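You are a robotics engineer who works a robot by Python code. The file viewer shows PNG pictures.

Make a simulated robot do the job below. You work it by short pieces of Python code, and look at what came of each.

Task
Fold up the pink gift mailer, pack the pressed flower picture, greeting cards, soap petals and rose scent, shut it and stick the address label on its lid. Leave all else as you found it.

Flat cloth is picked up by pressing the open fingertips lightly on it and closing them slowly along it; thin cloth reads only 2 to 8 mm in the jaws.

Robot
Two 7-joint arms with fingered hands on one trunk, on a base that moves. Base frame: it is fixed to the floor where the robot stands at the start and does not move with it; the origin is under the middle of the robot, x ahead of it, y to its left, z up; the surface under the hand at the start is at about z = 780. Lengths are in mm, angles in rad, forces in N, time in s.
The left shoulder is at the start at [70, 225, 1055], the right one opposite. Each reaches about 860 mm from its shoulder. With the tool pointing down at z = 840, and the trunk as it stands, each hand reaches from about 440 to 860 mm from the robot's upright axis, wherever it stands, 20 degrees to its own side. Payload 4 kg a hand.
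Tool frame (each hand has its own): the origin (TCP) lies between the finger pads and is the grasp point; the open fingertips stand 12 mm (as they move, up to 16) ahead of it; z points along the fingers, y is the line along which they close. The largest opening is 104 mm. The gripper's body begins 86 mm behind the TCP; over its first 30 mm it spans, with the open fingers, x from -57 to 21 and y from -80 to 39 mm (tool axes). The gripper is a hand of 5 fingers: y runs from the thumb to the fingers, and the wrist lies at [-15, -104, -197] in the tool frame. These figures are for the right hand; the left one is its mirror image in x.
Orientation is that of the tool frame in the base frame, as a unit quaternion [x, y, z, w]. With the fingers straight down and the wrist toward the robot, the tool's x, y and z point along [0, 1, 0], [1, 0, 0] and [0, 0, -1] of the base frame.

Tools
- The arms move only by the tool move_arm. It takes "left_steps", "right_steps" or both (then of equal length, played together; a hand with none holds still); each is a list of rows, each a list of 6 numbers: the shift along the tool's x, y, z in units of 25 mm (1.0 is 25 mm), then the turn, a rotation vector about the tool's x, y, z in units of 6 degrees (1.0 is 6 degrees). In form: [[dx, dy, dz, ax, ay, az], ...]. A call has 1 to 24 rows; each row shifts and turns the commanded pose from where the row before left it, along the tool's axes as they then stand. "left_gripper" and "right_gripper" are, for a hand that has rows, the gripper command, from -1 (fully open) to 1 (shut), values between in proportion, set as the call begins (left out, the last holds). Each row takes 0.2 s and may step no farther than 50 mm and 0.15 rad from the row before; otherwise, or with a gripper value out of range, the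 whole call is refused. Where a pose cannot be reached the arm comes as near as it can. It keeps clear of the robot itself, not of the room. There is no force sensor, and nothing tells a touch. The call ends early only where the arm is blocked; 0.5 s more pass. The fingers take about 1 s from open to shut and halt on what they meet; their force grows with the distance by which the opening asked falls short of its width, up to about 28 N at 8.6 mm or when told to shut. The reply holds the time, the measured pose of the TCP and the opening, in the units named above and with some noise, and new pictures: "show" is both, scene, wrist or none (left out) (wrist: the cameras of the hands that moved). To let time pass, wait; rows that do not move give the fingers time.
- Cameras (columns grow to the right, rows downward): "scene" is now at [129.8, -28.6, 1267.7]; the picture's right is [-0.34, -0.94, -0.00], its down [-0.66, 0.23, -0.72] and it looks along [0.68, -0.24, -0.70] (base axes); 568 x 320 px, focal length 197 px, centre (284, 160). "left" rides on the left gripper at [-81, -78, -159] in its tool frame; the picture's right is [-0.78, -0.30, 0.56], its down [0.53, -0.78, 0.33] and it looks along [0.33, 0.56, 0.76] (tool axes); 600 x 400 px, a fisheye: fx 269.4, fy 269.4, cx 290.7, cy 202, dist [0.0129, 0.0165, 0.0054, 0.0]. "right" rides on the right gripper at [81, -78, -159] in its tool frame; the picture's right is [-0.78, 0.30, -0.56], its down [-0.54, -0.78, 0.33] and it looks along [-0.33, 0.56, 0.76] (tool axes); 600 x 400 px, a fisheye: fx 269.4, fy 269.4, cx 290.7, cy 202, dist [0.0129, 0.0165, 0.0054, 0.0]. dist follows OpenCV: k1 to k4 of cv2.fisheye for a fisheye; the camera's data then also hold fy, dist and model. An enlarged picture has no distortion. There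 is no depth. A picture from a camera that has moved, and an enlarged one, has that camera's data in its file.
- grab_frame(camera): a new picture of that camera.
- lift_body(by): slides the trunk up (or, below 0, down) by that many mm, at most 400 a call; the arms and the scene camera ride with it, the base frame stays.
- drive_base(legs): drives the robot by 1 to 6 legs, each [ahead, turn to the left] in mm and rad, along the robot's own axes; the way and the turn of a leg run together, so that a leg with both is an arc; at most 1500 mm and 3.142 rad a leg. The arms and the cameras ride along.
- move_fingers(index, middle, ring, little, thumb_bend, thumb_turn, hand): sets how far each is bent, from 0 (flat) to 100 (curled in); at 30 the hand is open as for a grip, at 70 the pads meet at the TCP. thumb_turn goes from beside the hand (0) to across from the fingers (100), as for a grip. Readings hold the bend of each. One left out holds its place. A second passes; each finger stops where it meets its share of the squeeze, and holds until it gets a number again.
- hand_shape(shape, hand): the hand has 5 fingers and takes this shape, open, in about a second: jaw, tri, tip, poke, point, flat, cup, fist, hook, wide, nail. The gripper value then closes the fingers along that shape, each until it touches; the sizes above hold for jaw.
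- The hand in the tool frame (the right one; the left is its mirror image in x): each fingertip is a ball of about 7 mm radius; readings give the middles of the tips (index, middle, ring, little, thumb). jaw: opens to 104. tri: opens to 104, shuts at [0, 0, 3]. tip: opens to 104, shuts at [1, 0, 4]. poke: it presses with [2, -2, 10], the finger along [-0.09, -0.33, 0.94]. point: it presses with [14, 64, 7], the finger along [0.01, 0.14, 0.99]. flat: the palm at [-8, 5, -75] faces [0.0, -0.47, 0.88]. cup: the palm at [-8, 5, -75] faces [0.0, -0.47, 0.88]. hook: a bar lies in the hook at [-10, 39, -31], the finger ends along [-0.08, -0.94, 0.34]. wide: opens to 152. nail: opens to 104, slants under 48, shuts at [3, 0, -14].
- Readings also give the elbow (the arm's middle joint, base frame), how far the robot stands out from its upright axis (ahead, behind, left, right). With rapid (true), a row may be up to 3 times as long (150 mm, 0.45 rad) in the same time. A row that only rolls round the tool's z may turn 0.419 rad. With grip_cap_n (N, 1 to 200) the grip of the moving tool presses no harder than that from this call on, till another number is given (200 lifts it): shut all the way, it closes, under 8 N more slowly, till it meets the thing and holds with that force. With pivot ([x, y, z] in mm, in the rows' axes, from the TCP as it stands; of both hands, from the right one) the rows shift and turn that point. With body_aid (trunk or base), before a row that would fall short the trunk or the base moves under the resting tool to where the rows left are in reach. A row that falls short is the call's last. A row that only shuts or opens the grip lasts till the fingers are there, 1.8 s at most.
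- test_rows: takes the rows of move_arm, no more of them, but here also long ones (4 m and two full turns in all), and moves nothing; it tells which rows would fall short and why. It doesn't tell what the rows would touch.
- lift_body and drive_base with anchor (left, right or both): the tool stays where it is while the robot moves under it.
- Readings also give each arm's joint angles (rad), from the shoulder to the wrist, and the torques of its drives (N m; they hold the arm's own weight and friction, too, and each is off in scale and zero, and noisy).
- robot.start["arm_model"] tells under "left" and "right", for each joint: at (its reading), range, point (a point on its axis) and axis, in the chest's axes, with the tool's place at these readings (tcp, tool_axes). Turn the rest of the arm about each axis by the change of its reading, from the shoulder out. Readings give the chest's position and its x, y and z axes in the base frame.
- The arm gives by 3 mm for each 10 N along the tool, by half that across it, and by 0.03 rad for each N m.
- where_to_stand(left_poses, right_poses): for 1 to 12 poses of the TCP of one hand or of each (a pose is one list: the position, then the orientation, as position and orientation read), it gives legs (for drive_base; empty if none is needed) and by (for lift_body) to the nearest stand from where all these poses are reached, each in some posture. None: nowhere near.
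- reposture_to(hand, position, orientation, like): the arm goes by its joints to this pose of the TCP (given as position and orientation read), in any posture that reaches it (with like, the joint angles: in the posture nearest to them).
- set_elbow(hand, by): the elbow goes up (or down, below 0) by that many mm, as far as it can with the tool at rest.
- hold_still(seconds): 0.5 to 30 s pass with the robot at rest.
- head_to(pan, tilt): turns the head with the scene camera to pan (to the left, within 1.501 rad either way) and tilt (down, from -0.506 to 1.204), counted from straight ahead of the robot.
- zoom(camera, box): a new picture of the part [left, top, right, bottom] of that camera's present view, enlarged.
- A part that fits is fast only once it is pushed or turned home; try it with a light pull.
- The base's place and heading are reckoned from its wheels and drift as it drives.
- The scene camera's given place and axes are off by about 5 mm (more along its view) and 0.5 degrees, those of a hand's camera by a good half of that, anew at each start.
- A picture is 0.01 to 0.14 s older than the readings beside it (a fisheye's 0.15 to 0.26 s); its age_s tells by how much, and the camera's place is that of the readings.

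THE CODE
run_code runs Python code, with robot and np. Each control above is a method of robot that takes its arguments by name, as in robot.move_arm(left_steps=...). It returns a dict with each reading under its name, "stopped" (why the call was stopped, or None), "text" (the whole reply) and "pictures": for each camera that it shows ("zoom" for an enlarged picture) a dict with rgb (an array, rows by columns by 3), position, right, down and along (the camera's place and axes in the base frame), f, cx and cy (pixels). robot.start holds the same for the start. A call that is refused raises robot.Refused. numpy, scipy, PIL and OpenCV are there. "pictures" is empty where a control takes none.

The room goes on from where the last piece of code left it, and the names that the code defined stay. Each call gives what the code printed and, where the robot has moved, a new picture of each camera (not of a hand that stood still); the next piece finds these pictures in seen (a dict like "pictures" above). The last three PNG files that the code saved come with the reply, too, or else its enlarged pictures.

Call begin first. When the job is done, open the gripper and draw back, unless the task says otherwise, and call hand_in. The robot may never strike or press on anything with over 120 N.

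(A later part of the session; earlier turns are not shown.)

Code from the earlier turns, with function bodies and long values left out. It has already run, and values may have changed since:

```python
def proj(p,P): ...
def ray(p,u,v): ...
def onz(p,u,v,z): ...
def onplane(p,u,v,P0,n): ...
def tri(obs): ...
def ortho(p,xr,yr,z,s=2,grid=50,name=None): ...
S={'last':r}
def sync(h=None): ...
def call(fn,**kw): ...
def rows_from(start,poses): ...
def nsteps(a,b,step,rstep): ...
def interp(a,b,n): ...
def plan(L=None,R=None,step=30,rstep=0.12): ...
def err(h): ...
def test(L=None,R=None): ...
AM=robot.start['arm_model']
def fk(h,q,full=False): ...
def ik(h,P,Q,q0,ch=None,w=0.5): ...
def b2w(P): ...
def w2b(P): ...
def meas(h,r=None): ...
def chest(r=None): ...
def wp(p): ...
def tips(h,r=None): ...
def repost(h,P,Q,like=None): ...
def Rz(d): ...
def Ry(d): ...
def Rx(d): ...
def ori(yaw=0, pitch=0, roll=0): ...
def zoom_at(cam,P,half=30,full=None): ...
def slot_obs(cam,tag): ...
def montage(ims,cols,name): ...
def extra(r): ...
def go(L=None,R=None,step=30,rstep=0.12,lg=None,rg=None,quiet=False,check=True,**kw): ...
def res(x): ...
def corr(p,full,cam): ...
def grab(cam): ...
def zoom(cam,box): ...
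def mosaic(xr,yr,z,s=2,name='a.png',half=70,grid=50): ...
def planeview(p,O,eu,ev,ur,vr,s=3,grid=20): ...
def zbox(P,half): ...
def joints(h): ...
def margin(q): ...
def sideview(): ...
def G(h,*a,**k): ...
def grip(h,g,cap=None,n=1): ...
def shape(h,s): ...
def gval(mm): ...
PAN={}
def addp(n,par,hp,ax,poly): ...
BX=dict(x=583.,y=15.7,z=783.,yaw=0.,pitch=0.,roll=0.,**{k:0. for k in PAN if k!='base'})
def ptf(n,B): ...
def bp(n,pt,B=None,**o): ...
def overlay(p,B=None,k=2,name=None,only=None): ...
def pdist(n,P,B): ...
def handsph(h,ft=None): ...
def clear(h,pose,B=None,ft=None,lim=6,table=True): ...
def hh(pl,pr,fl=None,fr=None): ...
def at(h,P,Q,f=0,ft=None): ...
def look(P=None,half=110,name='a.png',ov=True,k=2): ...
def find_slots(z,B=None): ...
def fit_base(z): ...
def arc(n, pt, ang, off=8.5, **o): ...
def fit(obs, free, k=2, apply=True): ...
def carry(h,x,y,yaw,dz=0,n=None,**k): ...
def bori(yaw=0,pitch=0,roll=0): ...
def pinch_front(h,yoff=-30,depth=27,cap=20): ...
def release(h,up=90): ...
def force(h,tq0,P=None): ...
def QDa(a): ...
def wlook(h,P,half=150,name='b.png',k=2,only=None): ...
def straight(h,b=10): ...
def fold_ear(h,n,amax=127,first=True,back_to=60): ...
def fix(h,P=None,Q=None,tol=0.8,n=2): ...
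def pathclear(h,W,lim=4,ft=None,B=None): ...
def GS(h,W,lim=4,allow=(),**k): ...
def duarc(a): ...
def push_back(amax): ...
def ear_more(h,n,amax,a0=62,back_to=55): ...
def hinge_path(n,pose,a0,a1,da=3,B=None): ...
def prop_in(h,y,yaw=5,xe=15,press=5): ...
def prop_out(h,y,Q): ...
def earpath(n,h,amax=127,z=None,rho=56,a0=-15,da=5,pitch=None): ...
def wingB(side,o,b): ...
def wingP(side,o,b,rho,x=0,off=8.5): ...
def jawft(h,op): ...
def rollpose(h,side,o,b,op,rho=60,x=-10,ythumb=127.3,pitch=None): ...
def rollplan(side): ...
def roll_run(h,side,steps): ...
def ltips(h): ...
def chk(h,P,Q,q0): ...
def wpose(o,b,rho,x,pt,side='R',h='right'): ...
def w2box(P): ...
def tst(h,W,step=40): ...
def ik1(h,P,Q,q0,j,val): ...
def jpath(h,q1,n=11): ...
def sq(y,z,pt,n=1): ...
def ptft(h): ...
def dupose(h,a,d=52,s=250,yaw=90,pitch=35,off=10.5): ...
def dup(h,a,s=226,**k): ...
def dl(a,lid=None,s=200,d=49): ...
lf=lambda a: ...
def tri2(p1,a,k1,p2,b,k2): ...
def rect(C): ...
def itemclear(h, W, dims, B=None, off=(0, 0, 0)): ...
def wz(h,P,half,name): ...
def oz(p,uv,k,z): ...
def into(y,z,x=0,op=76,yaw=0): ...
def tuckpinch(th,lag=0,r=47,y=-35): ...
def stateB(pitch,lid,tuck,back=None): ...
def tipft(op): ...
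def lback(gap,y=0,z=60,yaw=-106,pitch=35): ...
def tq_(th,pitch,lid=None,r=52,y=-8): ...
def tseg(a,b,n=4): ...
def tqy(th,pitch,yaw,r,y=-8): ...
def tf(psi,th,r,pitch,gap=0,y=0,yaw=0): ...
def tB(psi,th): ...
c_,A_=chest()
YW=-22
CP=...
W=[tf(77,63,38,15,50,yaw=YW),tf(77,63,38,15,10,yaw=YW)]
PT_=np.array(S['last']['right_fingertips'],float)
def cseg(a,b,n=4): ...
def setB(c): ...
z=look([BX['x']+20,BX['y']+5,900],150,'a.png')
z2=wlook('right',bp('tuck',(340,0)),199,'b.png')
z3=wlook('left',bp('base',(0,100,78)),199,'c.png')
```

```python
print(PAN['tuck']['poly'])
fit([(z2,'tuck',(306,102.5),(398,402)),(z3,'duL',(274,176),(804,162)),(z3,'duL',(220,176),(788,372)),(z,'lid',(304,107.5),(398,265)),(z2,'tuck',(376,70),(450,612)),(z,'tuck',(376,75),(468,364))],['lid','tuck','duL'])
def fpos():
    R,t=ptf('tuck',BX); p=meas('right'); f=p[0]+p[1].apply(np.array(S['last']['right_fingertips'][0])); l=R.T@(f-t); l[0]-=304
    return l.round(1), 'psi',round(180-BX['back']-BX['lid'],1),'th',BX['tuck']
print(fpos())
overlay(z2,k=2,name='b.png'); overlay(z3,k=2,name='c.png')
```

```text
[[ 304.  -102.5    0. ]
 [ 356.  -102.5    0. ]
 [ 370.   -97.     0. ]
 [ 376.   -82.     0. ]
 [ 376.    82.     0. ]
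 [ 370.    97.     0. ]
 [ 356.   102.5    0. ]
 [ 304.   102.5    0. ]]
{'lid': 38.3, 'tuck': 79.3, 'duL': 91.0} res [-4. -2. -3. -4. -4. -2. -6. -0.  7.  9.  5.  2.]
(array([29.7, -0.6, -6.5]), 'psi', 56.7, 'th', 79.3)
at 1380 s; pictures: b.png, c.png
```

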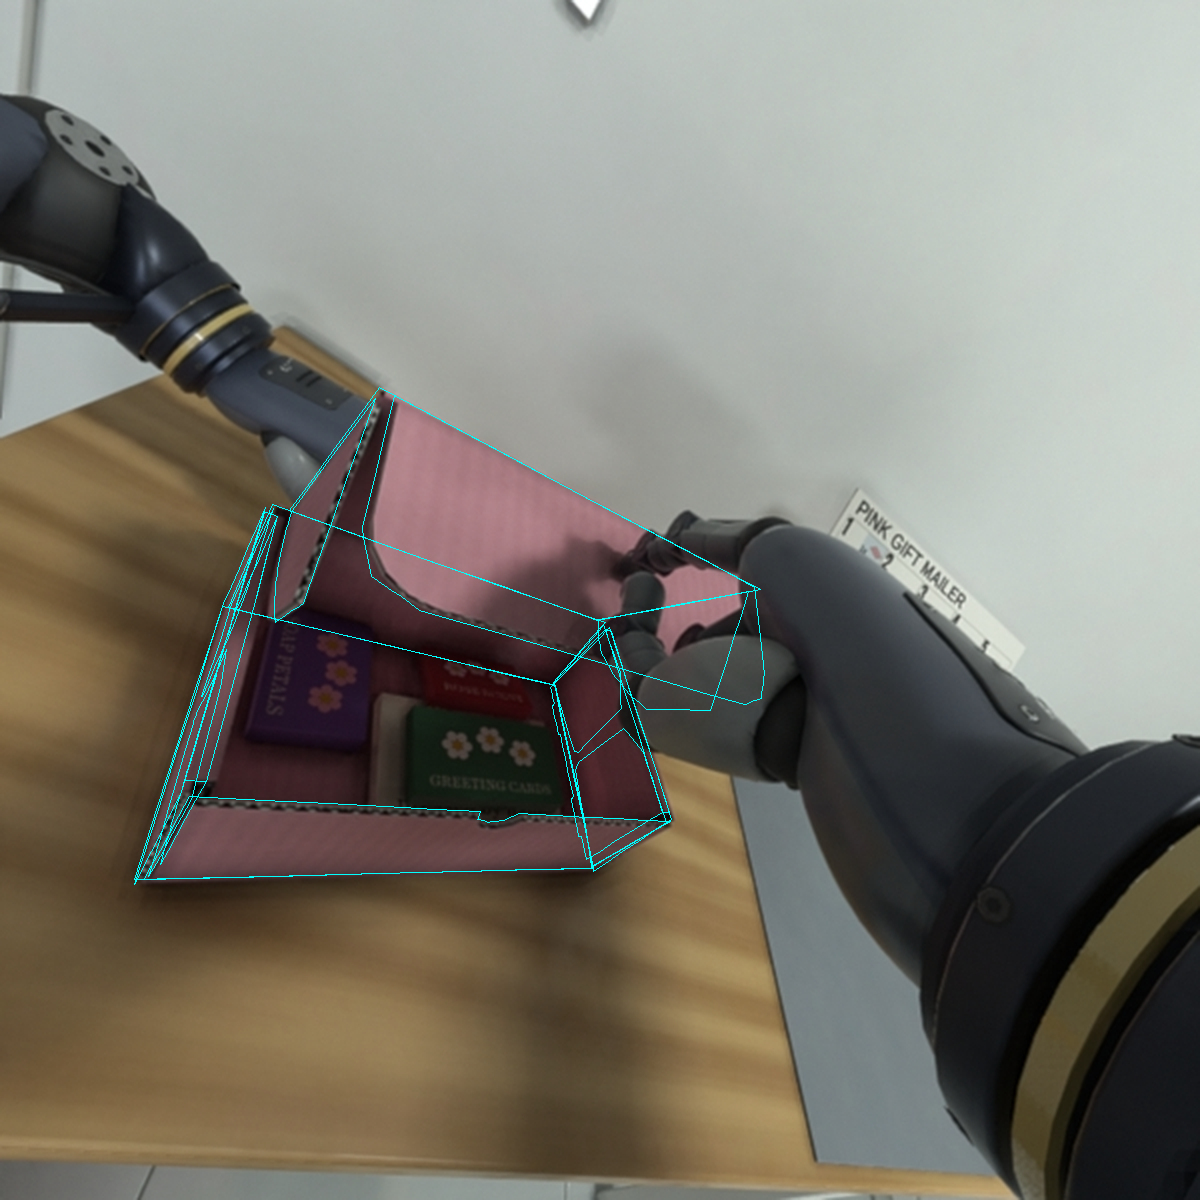

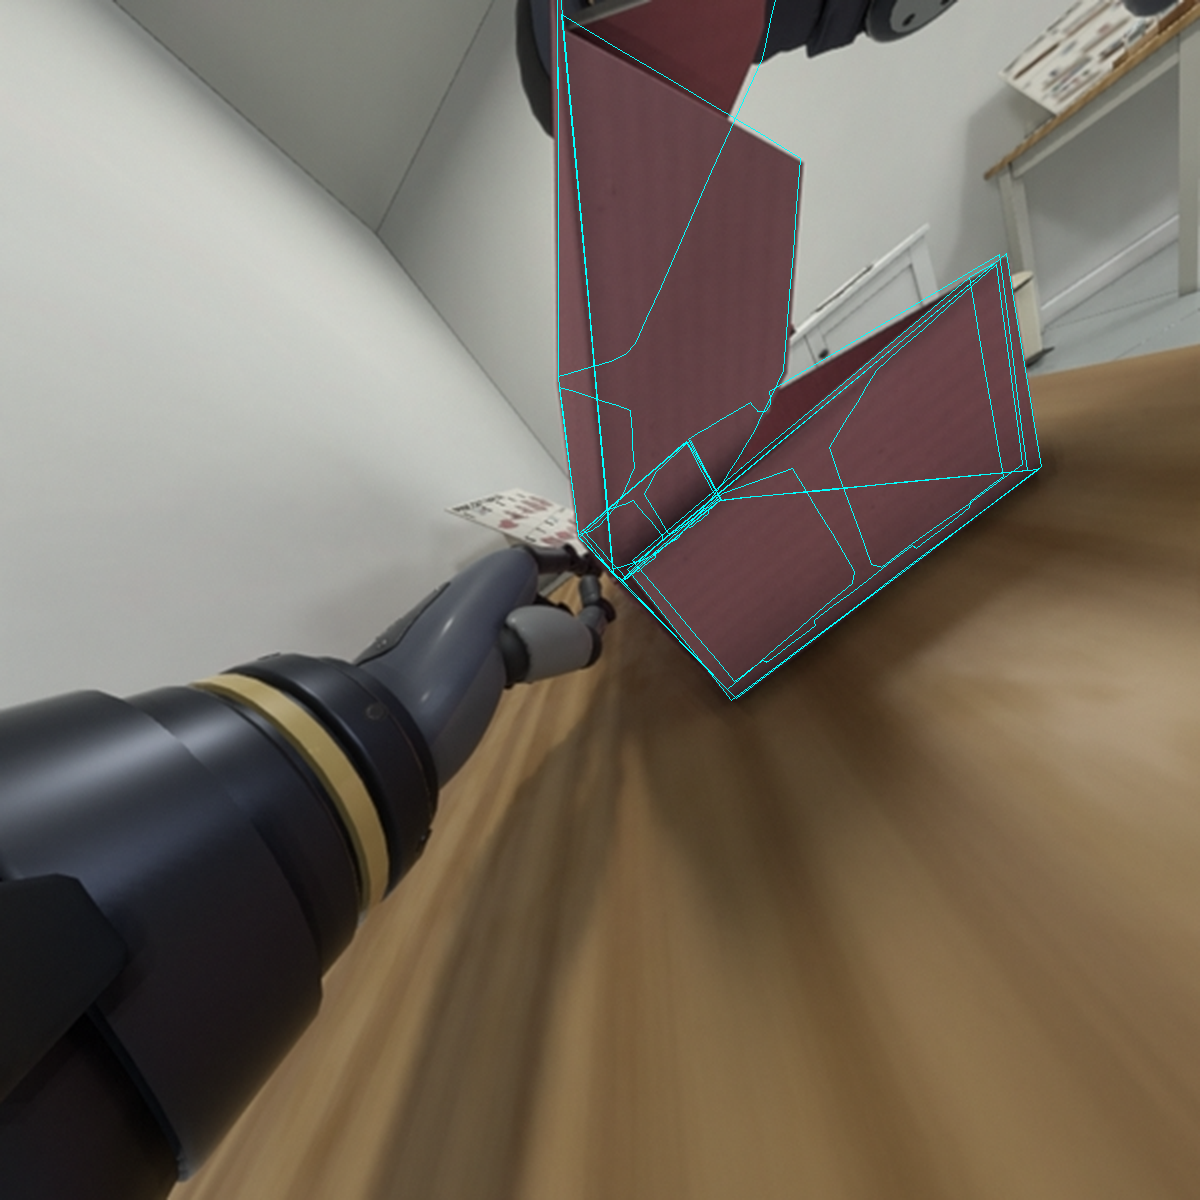

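```python
print(S['last']['right_fingertips'][0], PT_[0])
def tf2(psi,th,r,pitch): return tf(psi,th,r,pitch,gap=-2,yaw=YW)
def cseg(a,b,n=4):
    a=np.array(a,float); b=np.array(b,float)
    return [tf2(*(a+(b-a)*s)) for s in np.linspace(0,1,n+1)[1:]]
c0=(56.7,80,29.7,24); c1=(42,97,28,31)
print(tf2(*c0)[0], meas('right')[0])
sync('right')
G('right',cseg(c0,c1,6),step=8,rstep=0.06)
setB(c1); print(fpos())
z=look([BX['x']+20,BX['y']+5,900],150,'a.png')
z2=wlook('right',bp('tuck',(340,30)),150,'b.png')
z3=wlook('left',bp('base',(-30,100,110)),130,'c.png')
```

```text
[13.0, 62.4, -0.4] [14.2 63.1  0.3]
[505.2   10.25 954.91] [506.63  11.01 954.3 ]
right at [486.22   3.98 910.9 ] err [-2.71 -0.    1.28] [-0.13 -0.22 -0.09] open 96.0
(array([ 27.6,  -0.1, -11.7]), 'psi', 42, 'th', 97)
at 1383 s; pictures: scene, right, left, a.png, b.png, c.png
```

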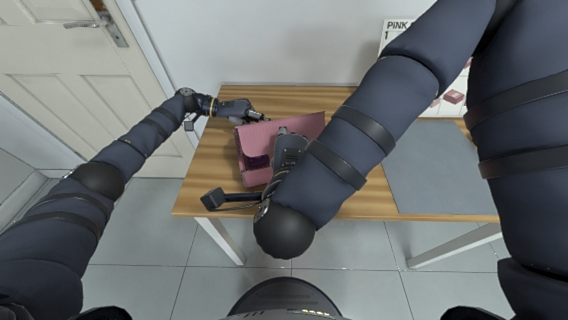

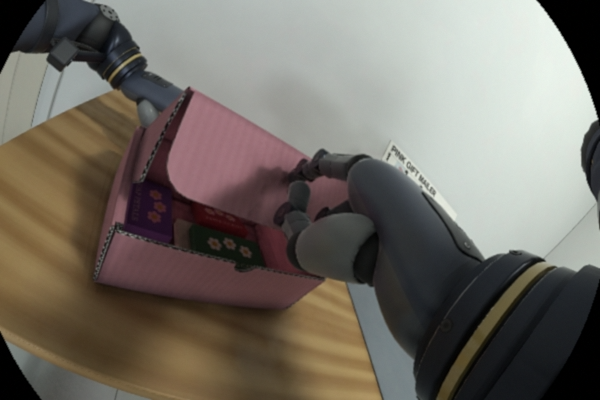

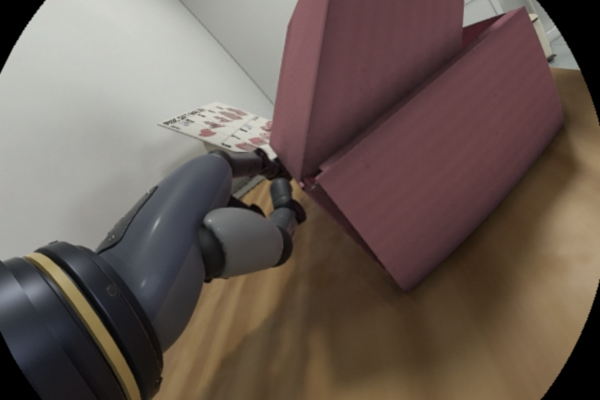

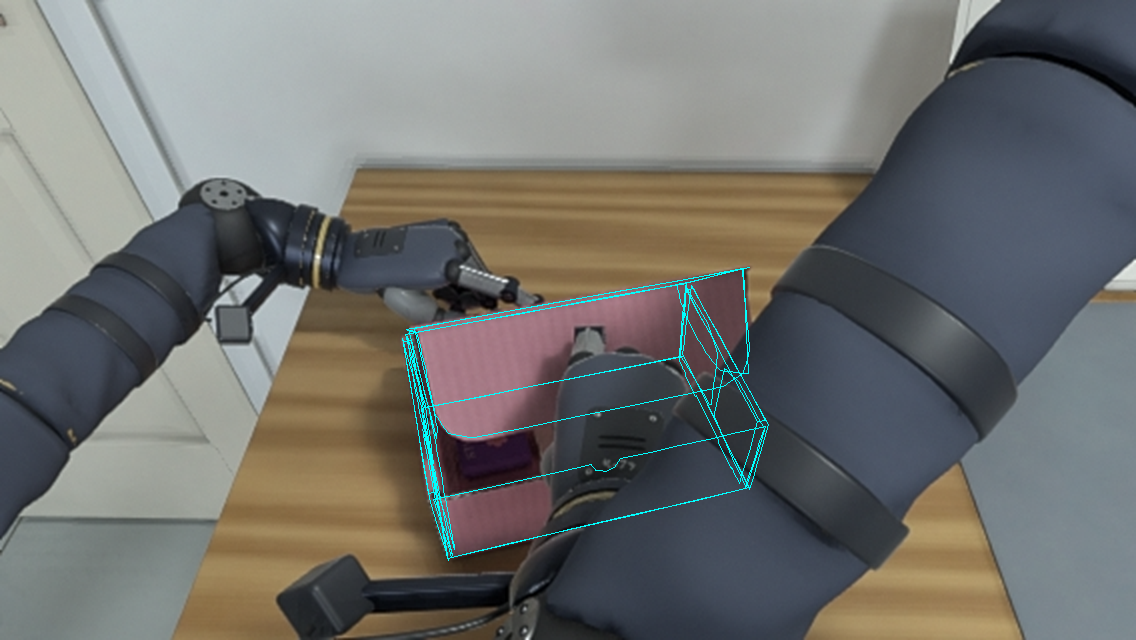

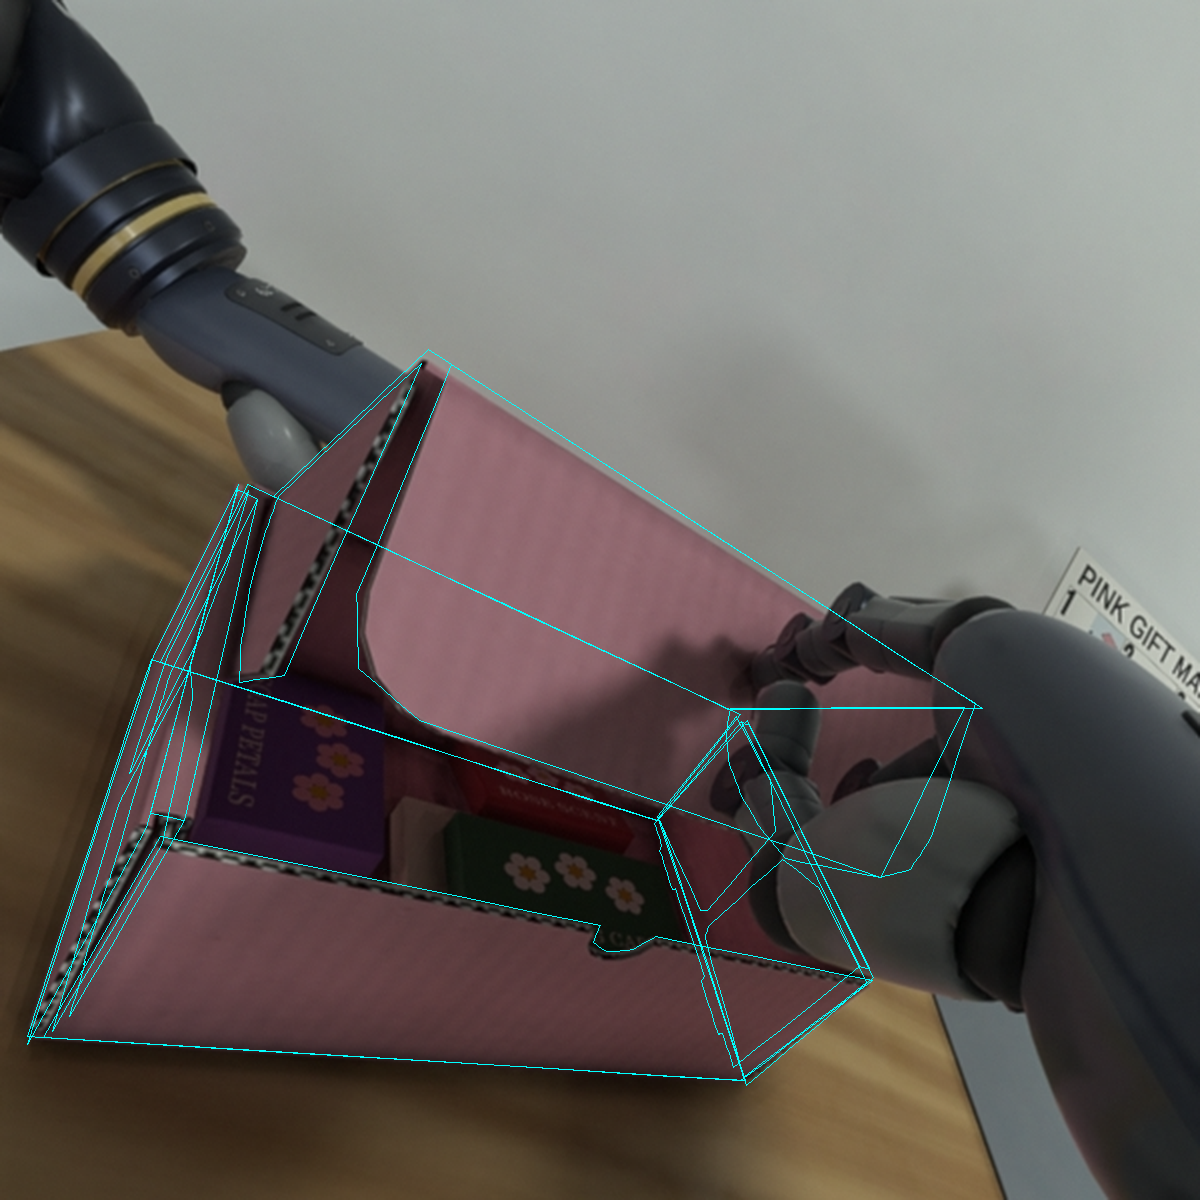

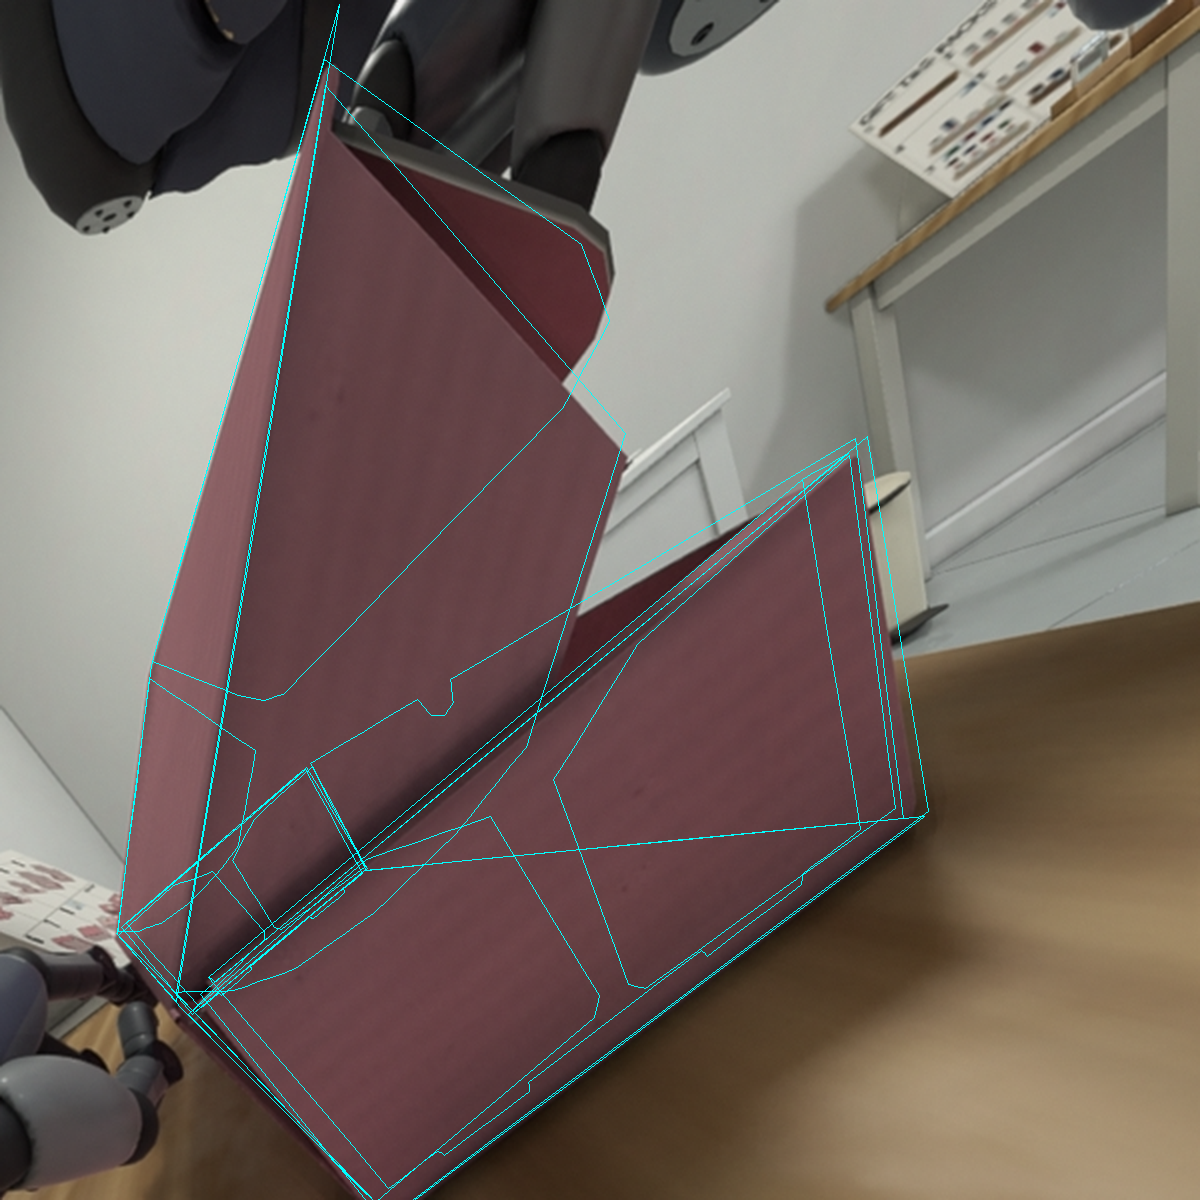

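```python
obs=[(z2,'tuck',(305,102.5,-1.5),(447,378)),(z2,'tuck',(376,82),(418,716)),(z2,'tuck',(370,97),(372,665)),(z2,'front',(-155,115.5),(165,842)),(z2,'front',(-144,0),(622,955)),(z2,'duL',(274,176),(280,675)),
 (z3,'tuck',(306,102.5),(340,135)),(z3,'tuck',(356,102.5,-1.5),(587,208)),(z3,'tuck',(370,97),(610,245)),(z3,'duL',(274,176),(628,460)),(z3,'duL',(297,106.5),(335,133)),(z3,'base',(-76,118.5),(915,812)),(z3,'base',(-76,118.5,78),(852,460)),(z2,'base',(-76,118.5),(35,1040))]
fit(obs,['x','y','back','lid','tuck','duL'],apply=False)
fit(obs,['x','y','yaw','back','lid','tuck','duL','front'],apply=False)
print(meas('left'),S['last']['left_fingertips'][0],err('left'))
```

```text
{'x': 592.3, 'y': 26.2, 'back': 81.0, 'lid': 58.4, 'tuck': 84.2, 'duL': 88.5} res [  3.   1.  22.  11.   4.   9.   3.  -3. -11.  -2. -10.  -2. -11. -17.   8. -12.  16.  23.  -6.   5. -17.   7.   1.   5.   1. -10.  -1.  -2.]
{'x': 592.7, 'y': 26.5, 'yaw': 16.8, 'back': 81.1, 'lid': 58.3, 'tuck': 84.1, 'duL': 88.5, 'front': 86.1} res [  2.   0.  22.  11.   4.   8.   1.   1. -11.   1. -11.  -2. -11. -17.   8. -12.  16.  23.  -6.   6. -17.   7.   0.   6.   0.  -8.  -1.  -3.]
(array([691.93, 104.7 , 806.5 ]), Rotation.from_matrix(array([[ 1.  ,  0.01,  0.01],
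                            [ 0.02, -0.82, -0.57],
                            [ 0.  ,  0.57, -0.82]]))) [-13.5, 61.4, 0.5] (array([ 0.89,  0.75, -0.06]), array([ 0.22, -0.09,  0.3 ]))
at 1383 s; pictures: none, as the robot has not moved
```

```python
def ony(p,uv,k,y):
    A=w2box(oz(p,uv,k,700.)); C=w2box(oz(p,uv,k,1200.)); t=(y-A[1])/(C[1]-A[1]); return (A+t*(C-A)).round(1)
for n,uv,y in [('tuck root',(340,135),102.5),('t356',(587,208),102.5),('t370',(611,245),97),('du274',(628,460),109),('du297',(335,133),108),('lid corner',(335,65),107.5),('wall top front',(852,460),118.5),('wall bot front',(915,812),118.5),('back top',(177,1005),107.5)]:
    print(n,ony(z3,uv,2,y))
print('tri t370',tri2(z2,(372,665),2,z3,(611,245),2), )
for n,a,b in [('t370',(372,665),(611,245)),('t356',(366,625),(587,208)),('root',(447,378),(340,135)),('du',(280,675),(628,460)),('lidc',(425,362),(335,65))]:
    r=tri2(z2,a,2,z3,b,2); print(n,w2box(r[0] if isinstance(r,tuple) else r), r[1] if isinstance(r,tuple) else '')
```

```text
tuck root [-26.7 102.5 170.2]
t356 [-61.1 102.5 139.1]
t370 [-70.6  97.  133.5]
du274 [-47.4 109.  102.6]
du297 [-20.8 108.  167.7]
lid corner [-24.9 107.5 173.7]
wall top front [-73.7 118.5  77.2]
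wall bot front [-74.2 118.5   2.8]
back top [ 83.1 107.5  77. ]
tri t370 (array([494.7 ,  99.1 , 915.23]), [1.9, 1.9])
t370 [-72.81  96.59 132.23] [1.9, 1.9]
t356 [-67.01  99.73 137.75] [2.8, 2.8]
root [-27.74 101.29 172.9 ] [1.9, 1.9]
du [-50.09 105.93 103.12] [0.9, 0.9]
lidc [-25.97 106.44 174.56] [0.2, 0.2]
at 1383 s; pictures: none, as the robot has not moved
```

```python
c2=(35,111,27,34)
G('right',cseg(c1,c2,5),step=6,rstep=0.06)
BX.update(back=83,lid=180-83-34,tuck=98); print(fpos(),S['last']['right_fingertips'][0])
z=look([BX['x']+20,BX['y']+5,880],130,'a.png')
z2=wlook('right',bp('tuck',(340,30)),150,'b.png')
z3=wlook('left',bp('base',(-40,100,100)),90,'c.png')
```

```text
right at [485.09   2.6  889.3 ] err [-2.86 -0.4   2.22] [ 0.07 -0.15  0.08] open 96.0
(array([26.4,  0.7, -7.4]), 'psi', 34, 'th', 98) [13.9, 61.7, 0.2]
at 1384 s; pictures: scene, right, left, a.png, b.png, c.png
```

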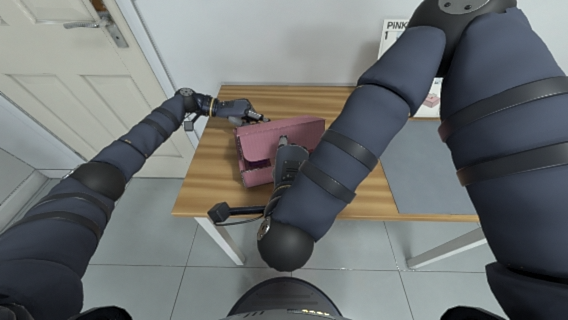

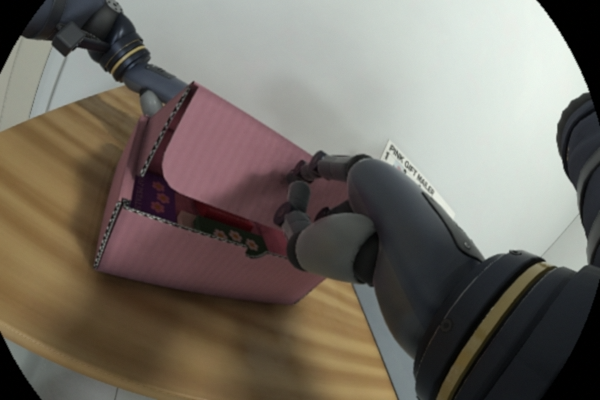

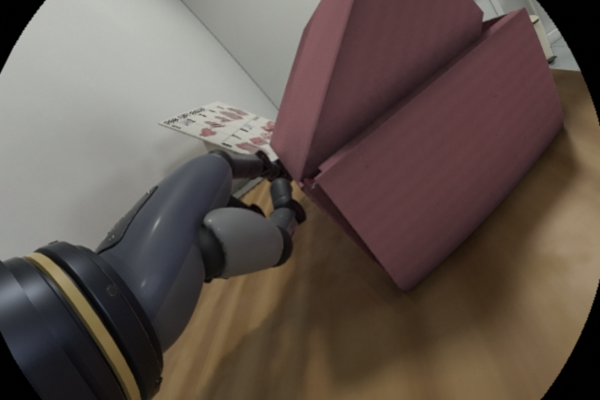

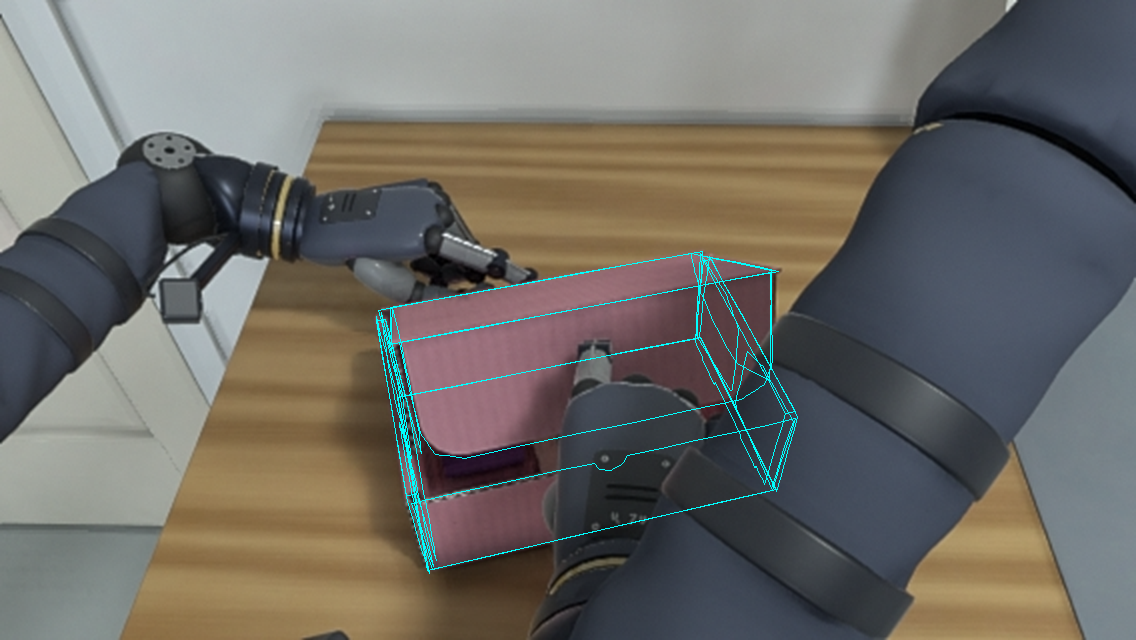

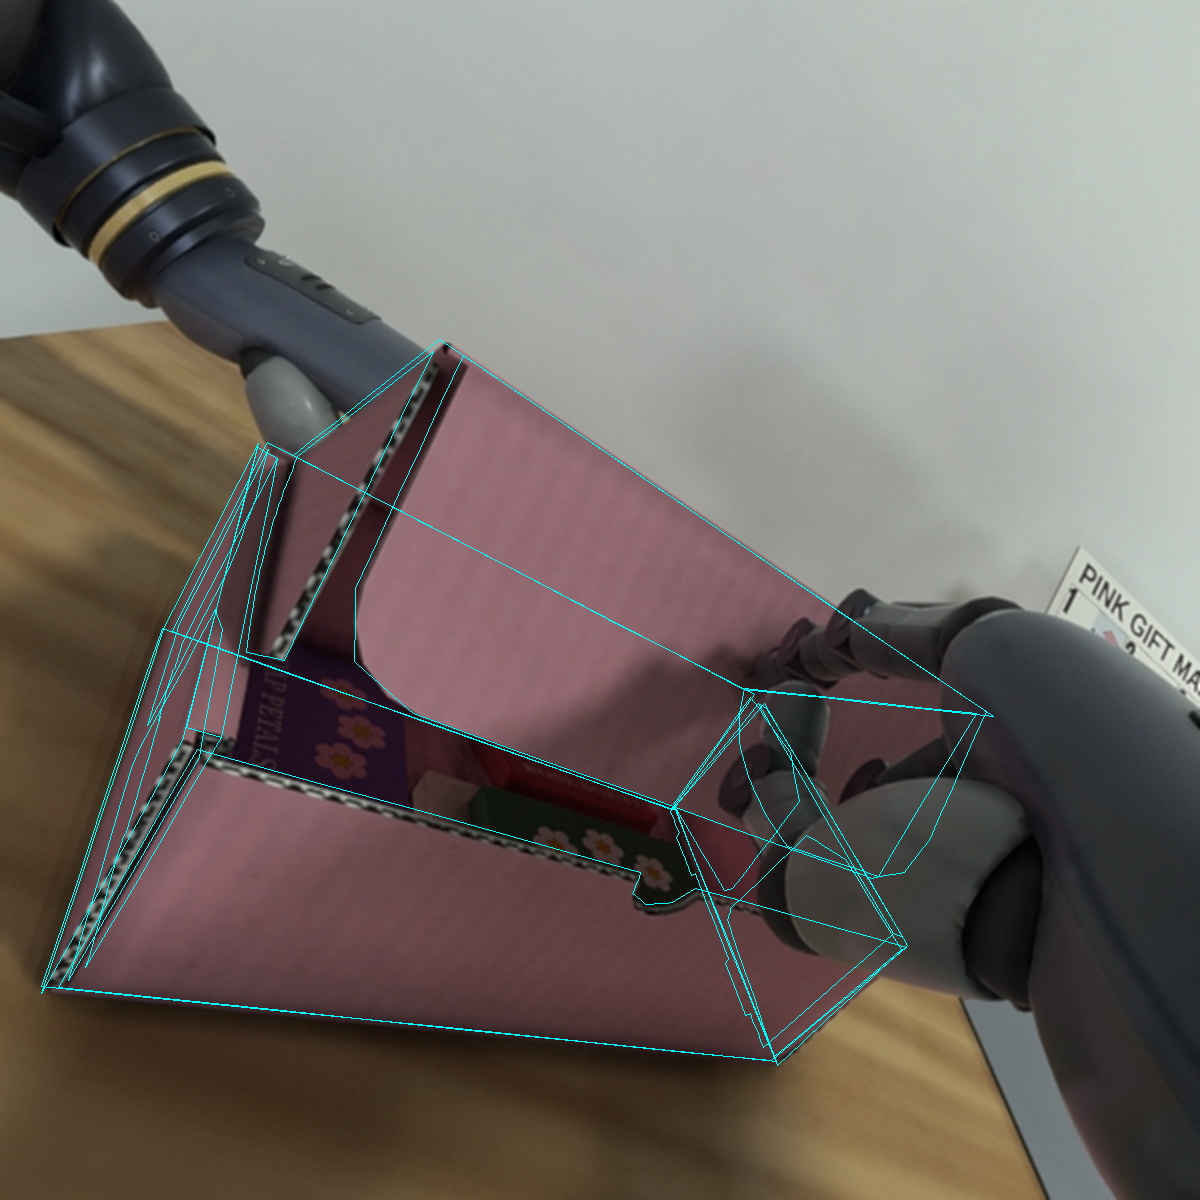

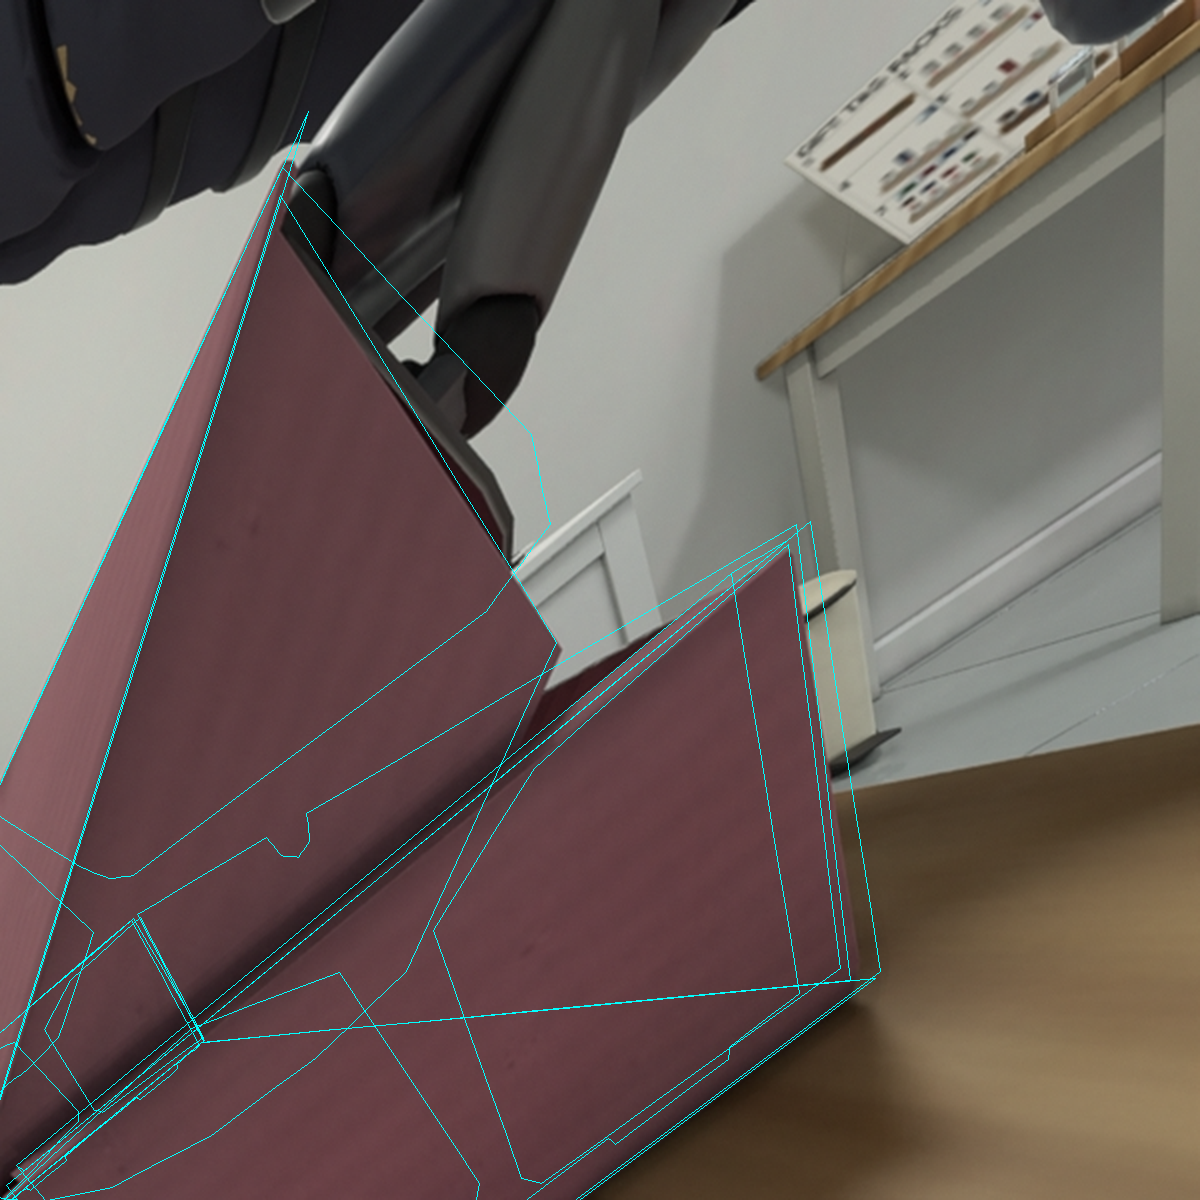

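```python
for n,uv,y in [('t356',(490,466),102.5),('t370',(513,520),97),('t376',(513,560),82),('du274',(561,650),109),('lid corner',(292,160),107.5),('wall top front',(790,550),118.5),('wall bot front',(858,975),118.5),('front wall top',(670,622),60)]:
    print(n,ony(z3,uv,2,y))
for n,a,b in [('t370',(368,668),(513,520)),('t356',(355,620),(490,466)),('du',(283,658),(561,650)),('lidc',(443,345),(292,160))]:
    r=tri2(z2,a,2,z3,b,2); print(n,w2box(r[0]), r[1])
for y,uv in [(110,(208,762)),(10,(636,882))]: print('front top',w2box(oz(z2,uv,2,783+78.5)))
```

```text
t356 [-54.1 102.5 115.1]
t370 [-62.   97.  106.6]
t376 [-78.4  82.  100.8]
du274 [-48.5 109.   86.2]
lid corner [-34.8 107.5 158.9]
wall top front [-73.4 118.5  77.2]
wall bot front [-72.9 118.5   3.2]
front wall top [-137.1   60.    64.4]
t370 [-68.49  93.54 104.59] [2.4, 2.4]
t356 [-62.34  98.53 112.18] [4.0, 4.0]
du [-51.77 105.87  86.09] [0.6, 0.6]
lidc [-36.43 106.06 159.96] [0.4, 0.4]
front top [-82.24 113.35  78.5 ]
front top [-83.67  12.49  78.5 ]
at 1384 s; pictures: none, as the robot has not moved
```

```python
BX['back']=85
c3=(24,110,26,35)
W=cseg(c2,c3,6); print(tst('right',W))
G('right',W,step=6,rstep=0.06)
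BX.update(back=83,lid=180-83-23,tuck=99); print(fpos(),S['last']['right_fingertips'][0])
z=look([BX['x']+20,BX['y']+5,860],130,'a.png')
z2=wlook('right',bp('tuck',(340,30)),150,'b.png')
z3=wlook('left',bp('base',(-40,100,100)),90,'c.png')
```

```text
6 every row is in reach
right fingertips at the last pose, as now bent (base frame): [[691.0, 214.0, 895.0], [601.0, 237.0, 904.0], [589.0, 226.0, 906.0], [581.0, 217.0, 909.0], [657.0, 237.0, 900.0]]
True
right at [477.43  -1.59 861.1 ] err [-1.93 -1.77  0.82] [-0.11 -0.16  0.1 ] open 96.0
(array([26.8, -1.3, -8.2]), 'psi', 23, 'th', 99) [13.1, 60.4, 1.0]
at 1386 s; pictures: scene, right, left, a.png, b.png, c.png
```

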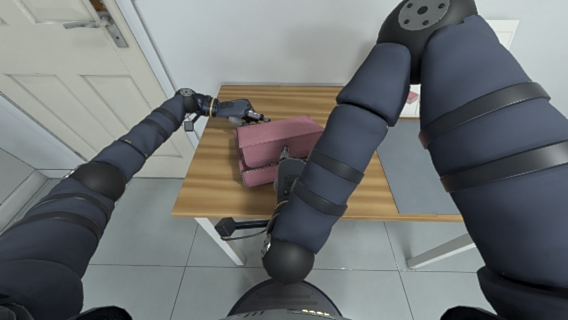

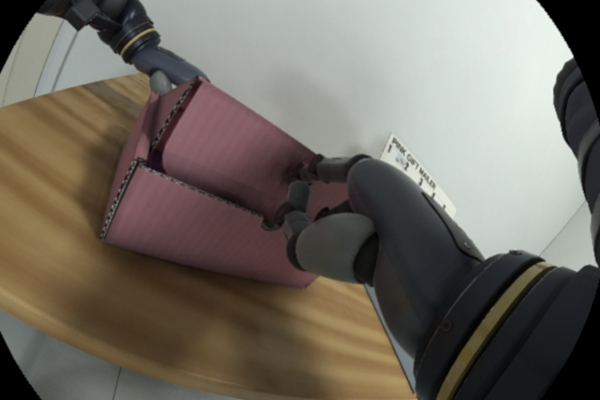

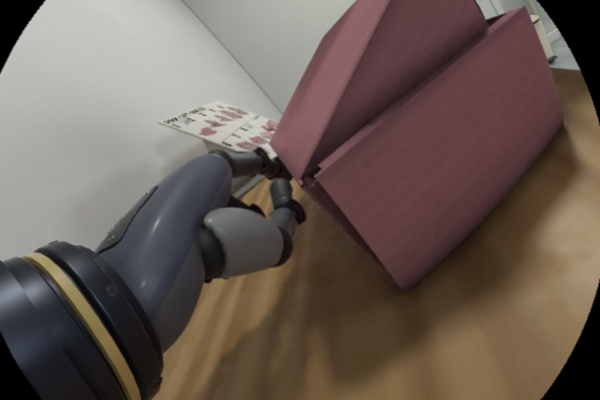

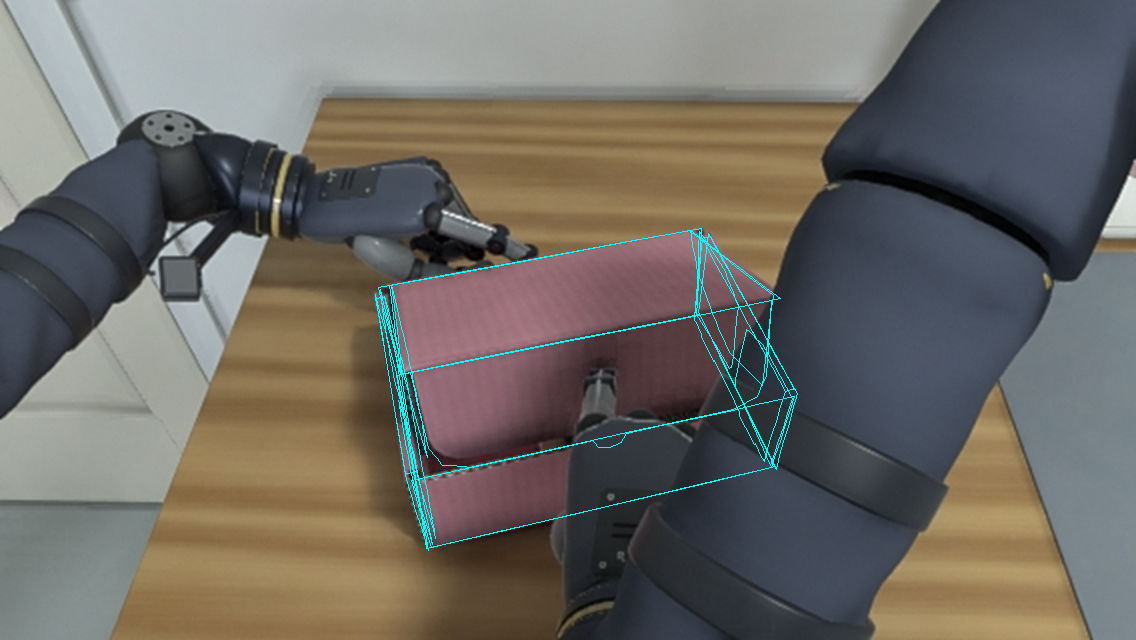

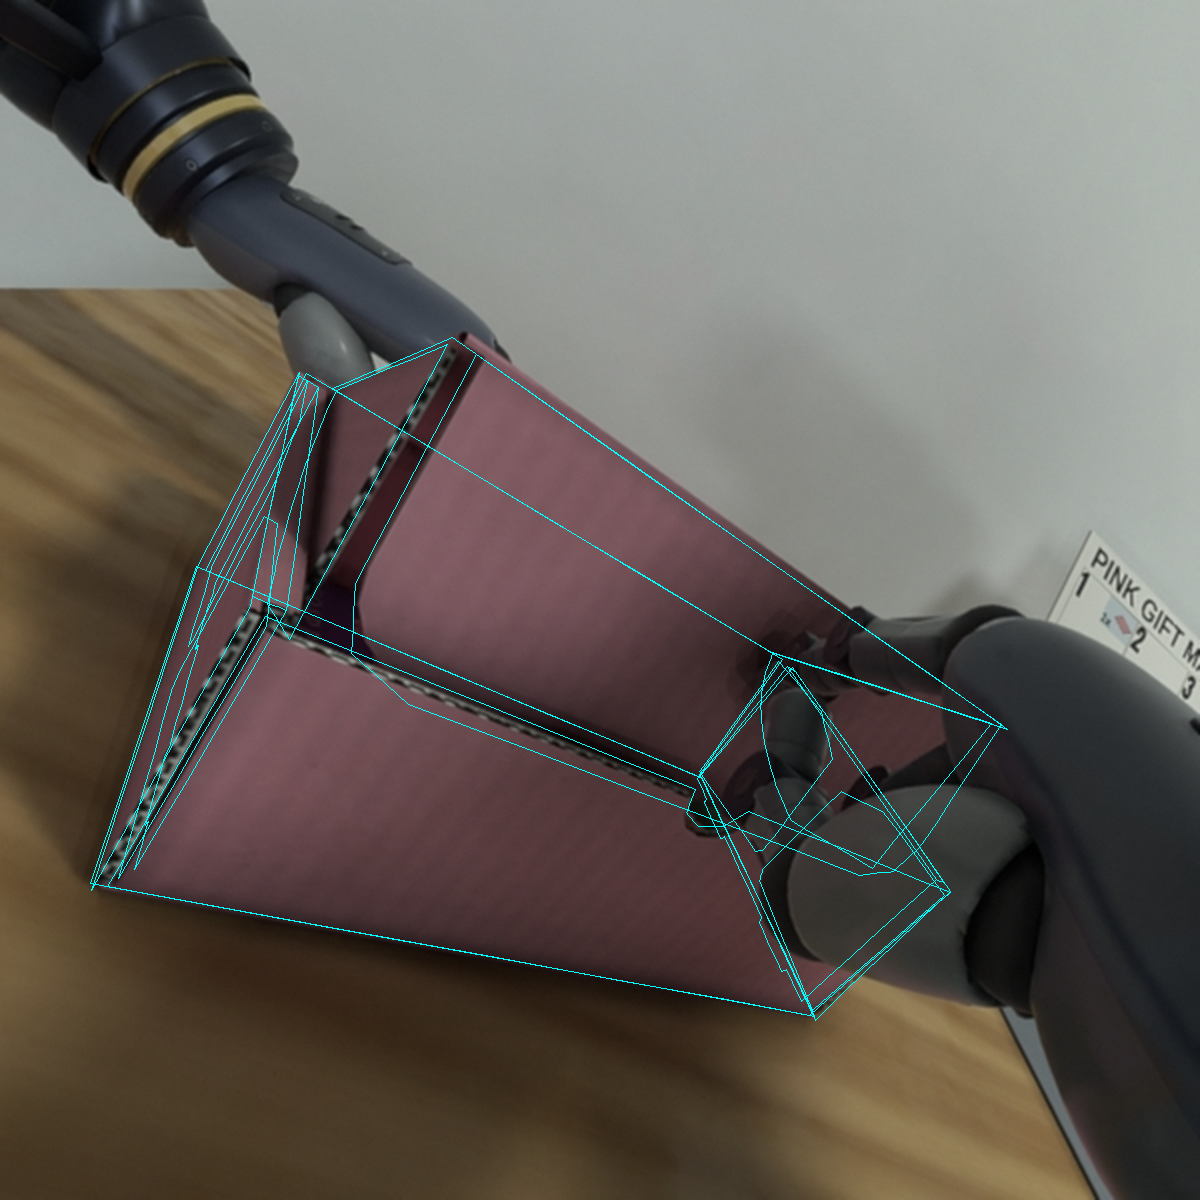

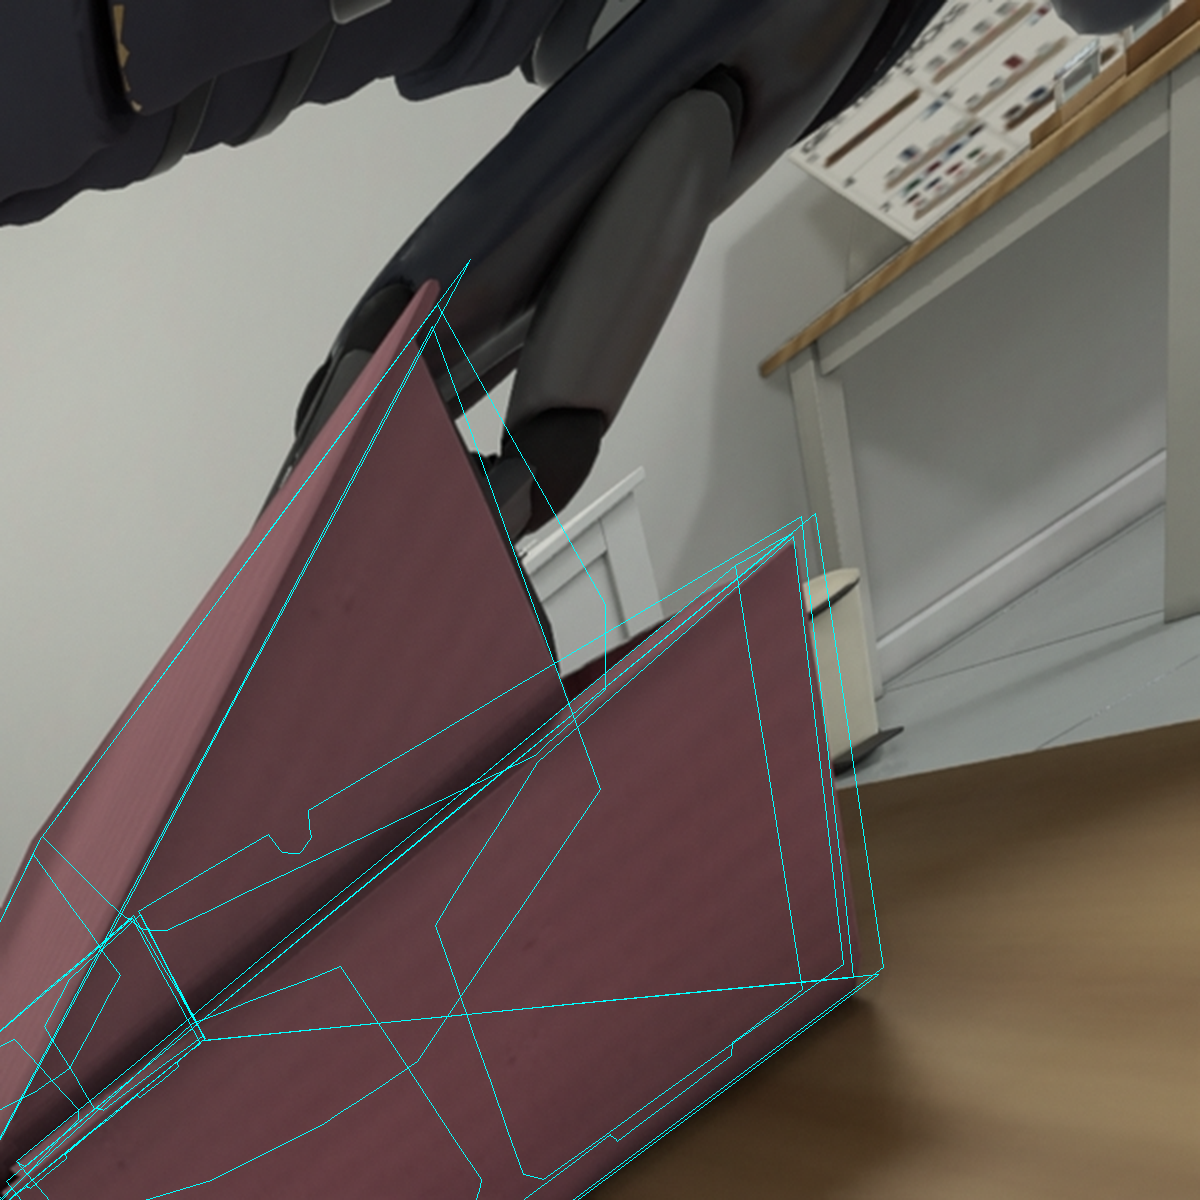

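```python
BX['back']=85
c4=(14.5,100,26,35)
W=cseg(c3,c4,5); print(tst('right',W)); print(clear('right',W[-1],tB(14.5,95),PT_,12))
G('right',W,step=6,rstep=0.06)
BX.update(back=83,lid=180-83-15,tuck=92); print(fpos(),S['last']['right_fingertips'][0])
z=look([BX['x']+20,BX['y']+5,860],130,'a.png')
z2=wlook('right',bp('tuck',(340,30)),150,'b.png')
z3=wlook('left',bp('base',(-10,100,90)),130,'c.png')
```

```text
5 every row is in reach
right fingertips at the last pose, as now bent (base frame): [[681.0, 214.0, 870.0], [592.0, 238.0, 880.0], [580.0, 228.0, 883.0], [572.0, 218.0, 886.0], [648.0, 238.0, 876.0]]
True
{'front:f0': 9.8, 'tuck:f0': -4.8}
right at [469.03  -4.35 837.4 ] err [-2.27 -2.12  0.5 ] [-0.1  0.1  0.2] open 0.0
(array([28.9, -0.9, -9. ]), 'psi', 15, 'th', 92) [14.0, 62.2, -0.2]
at 1388 s; pictures: scene, right, left, a.png, b.png, c.png
```

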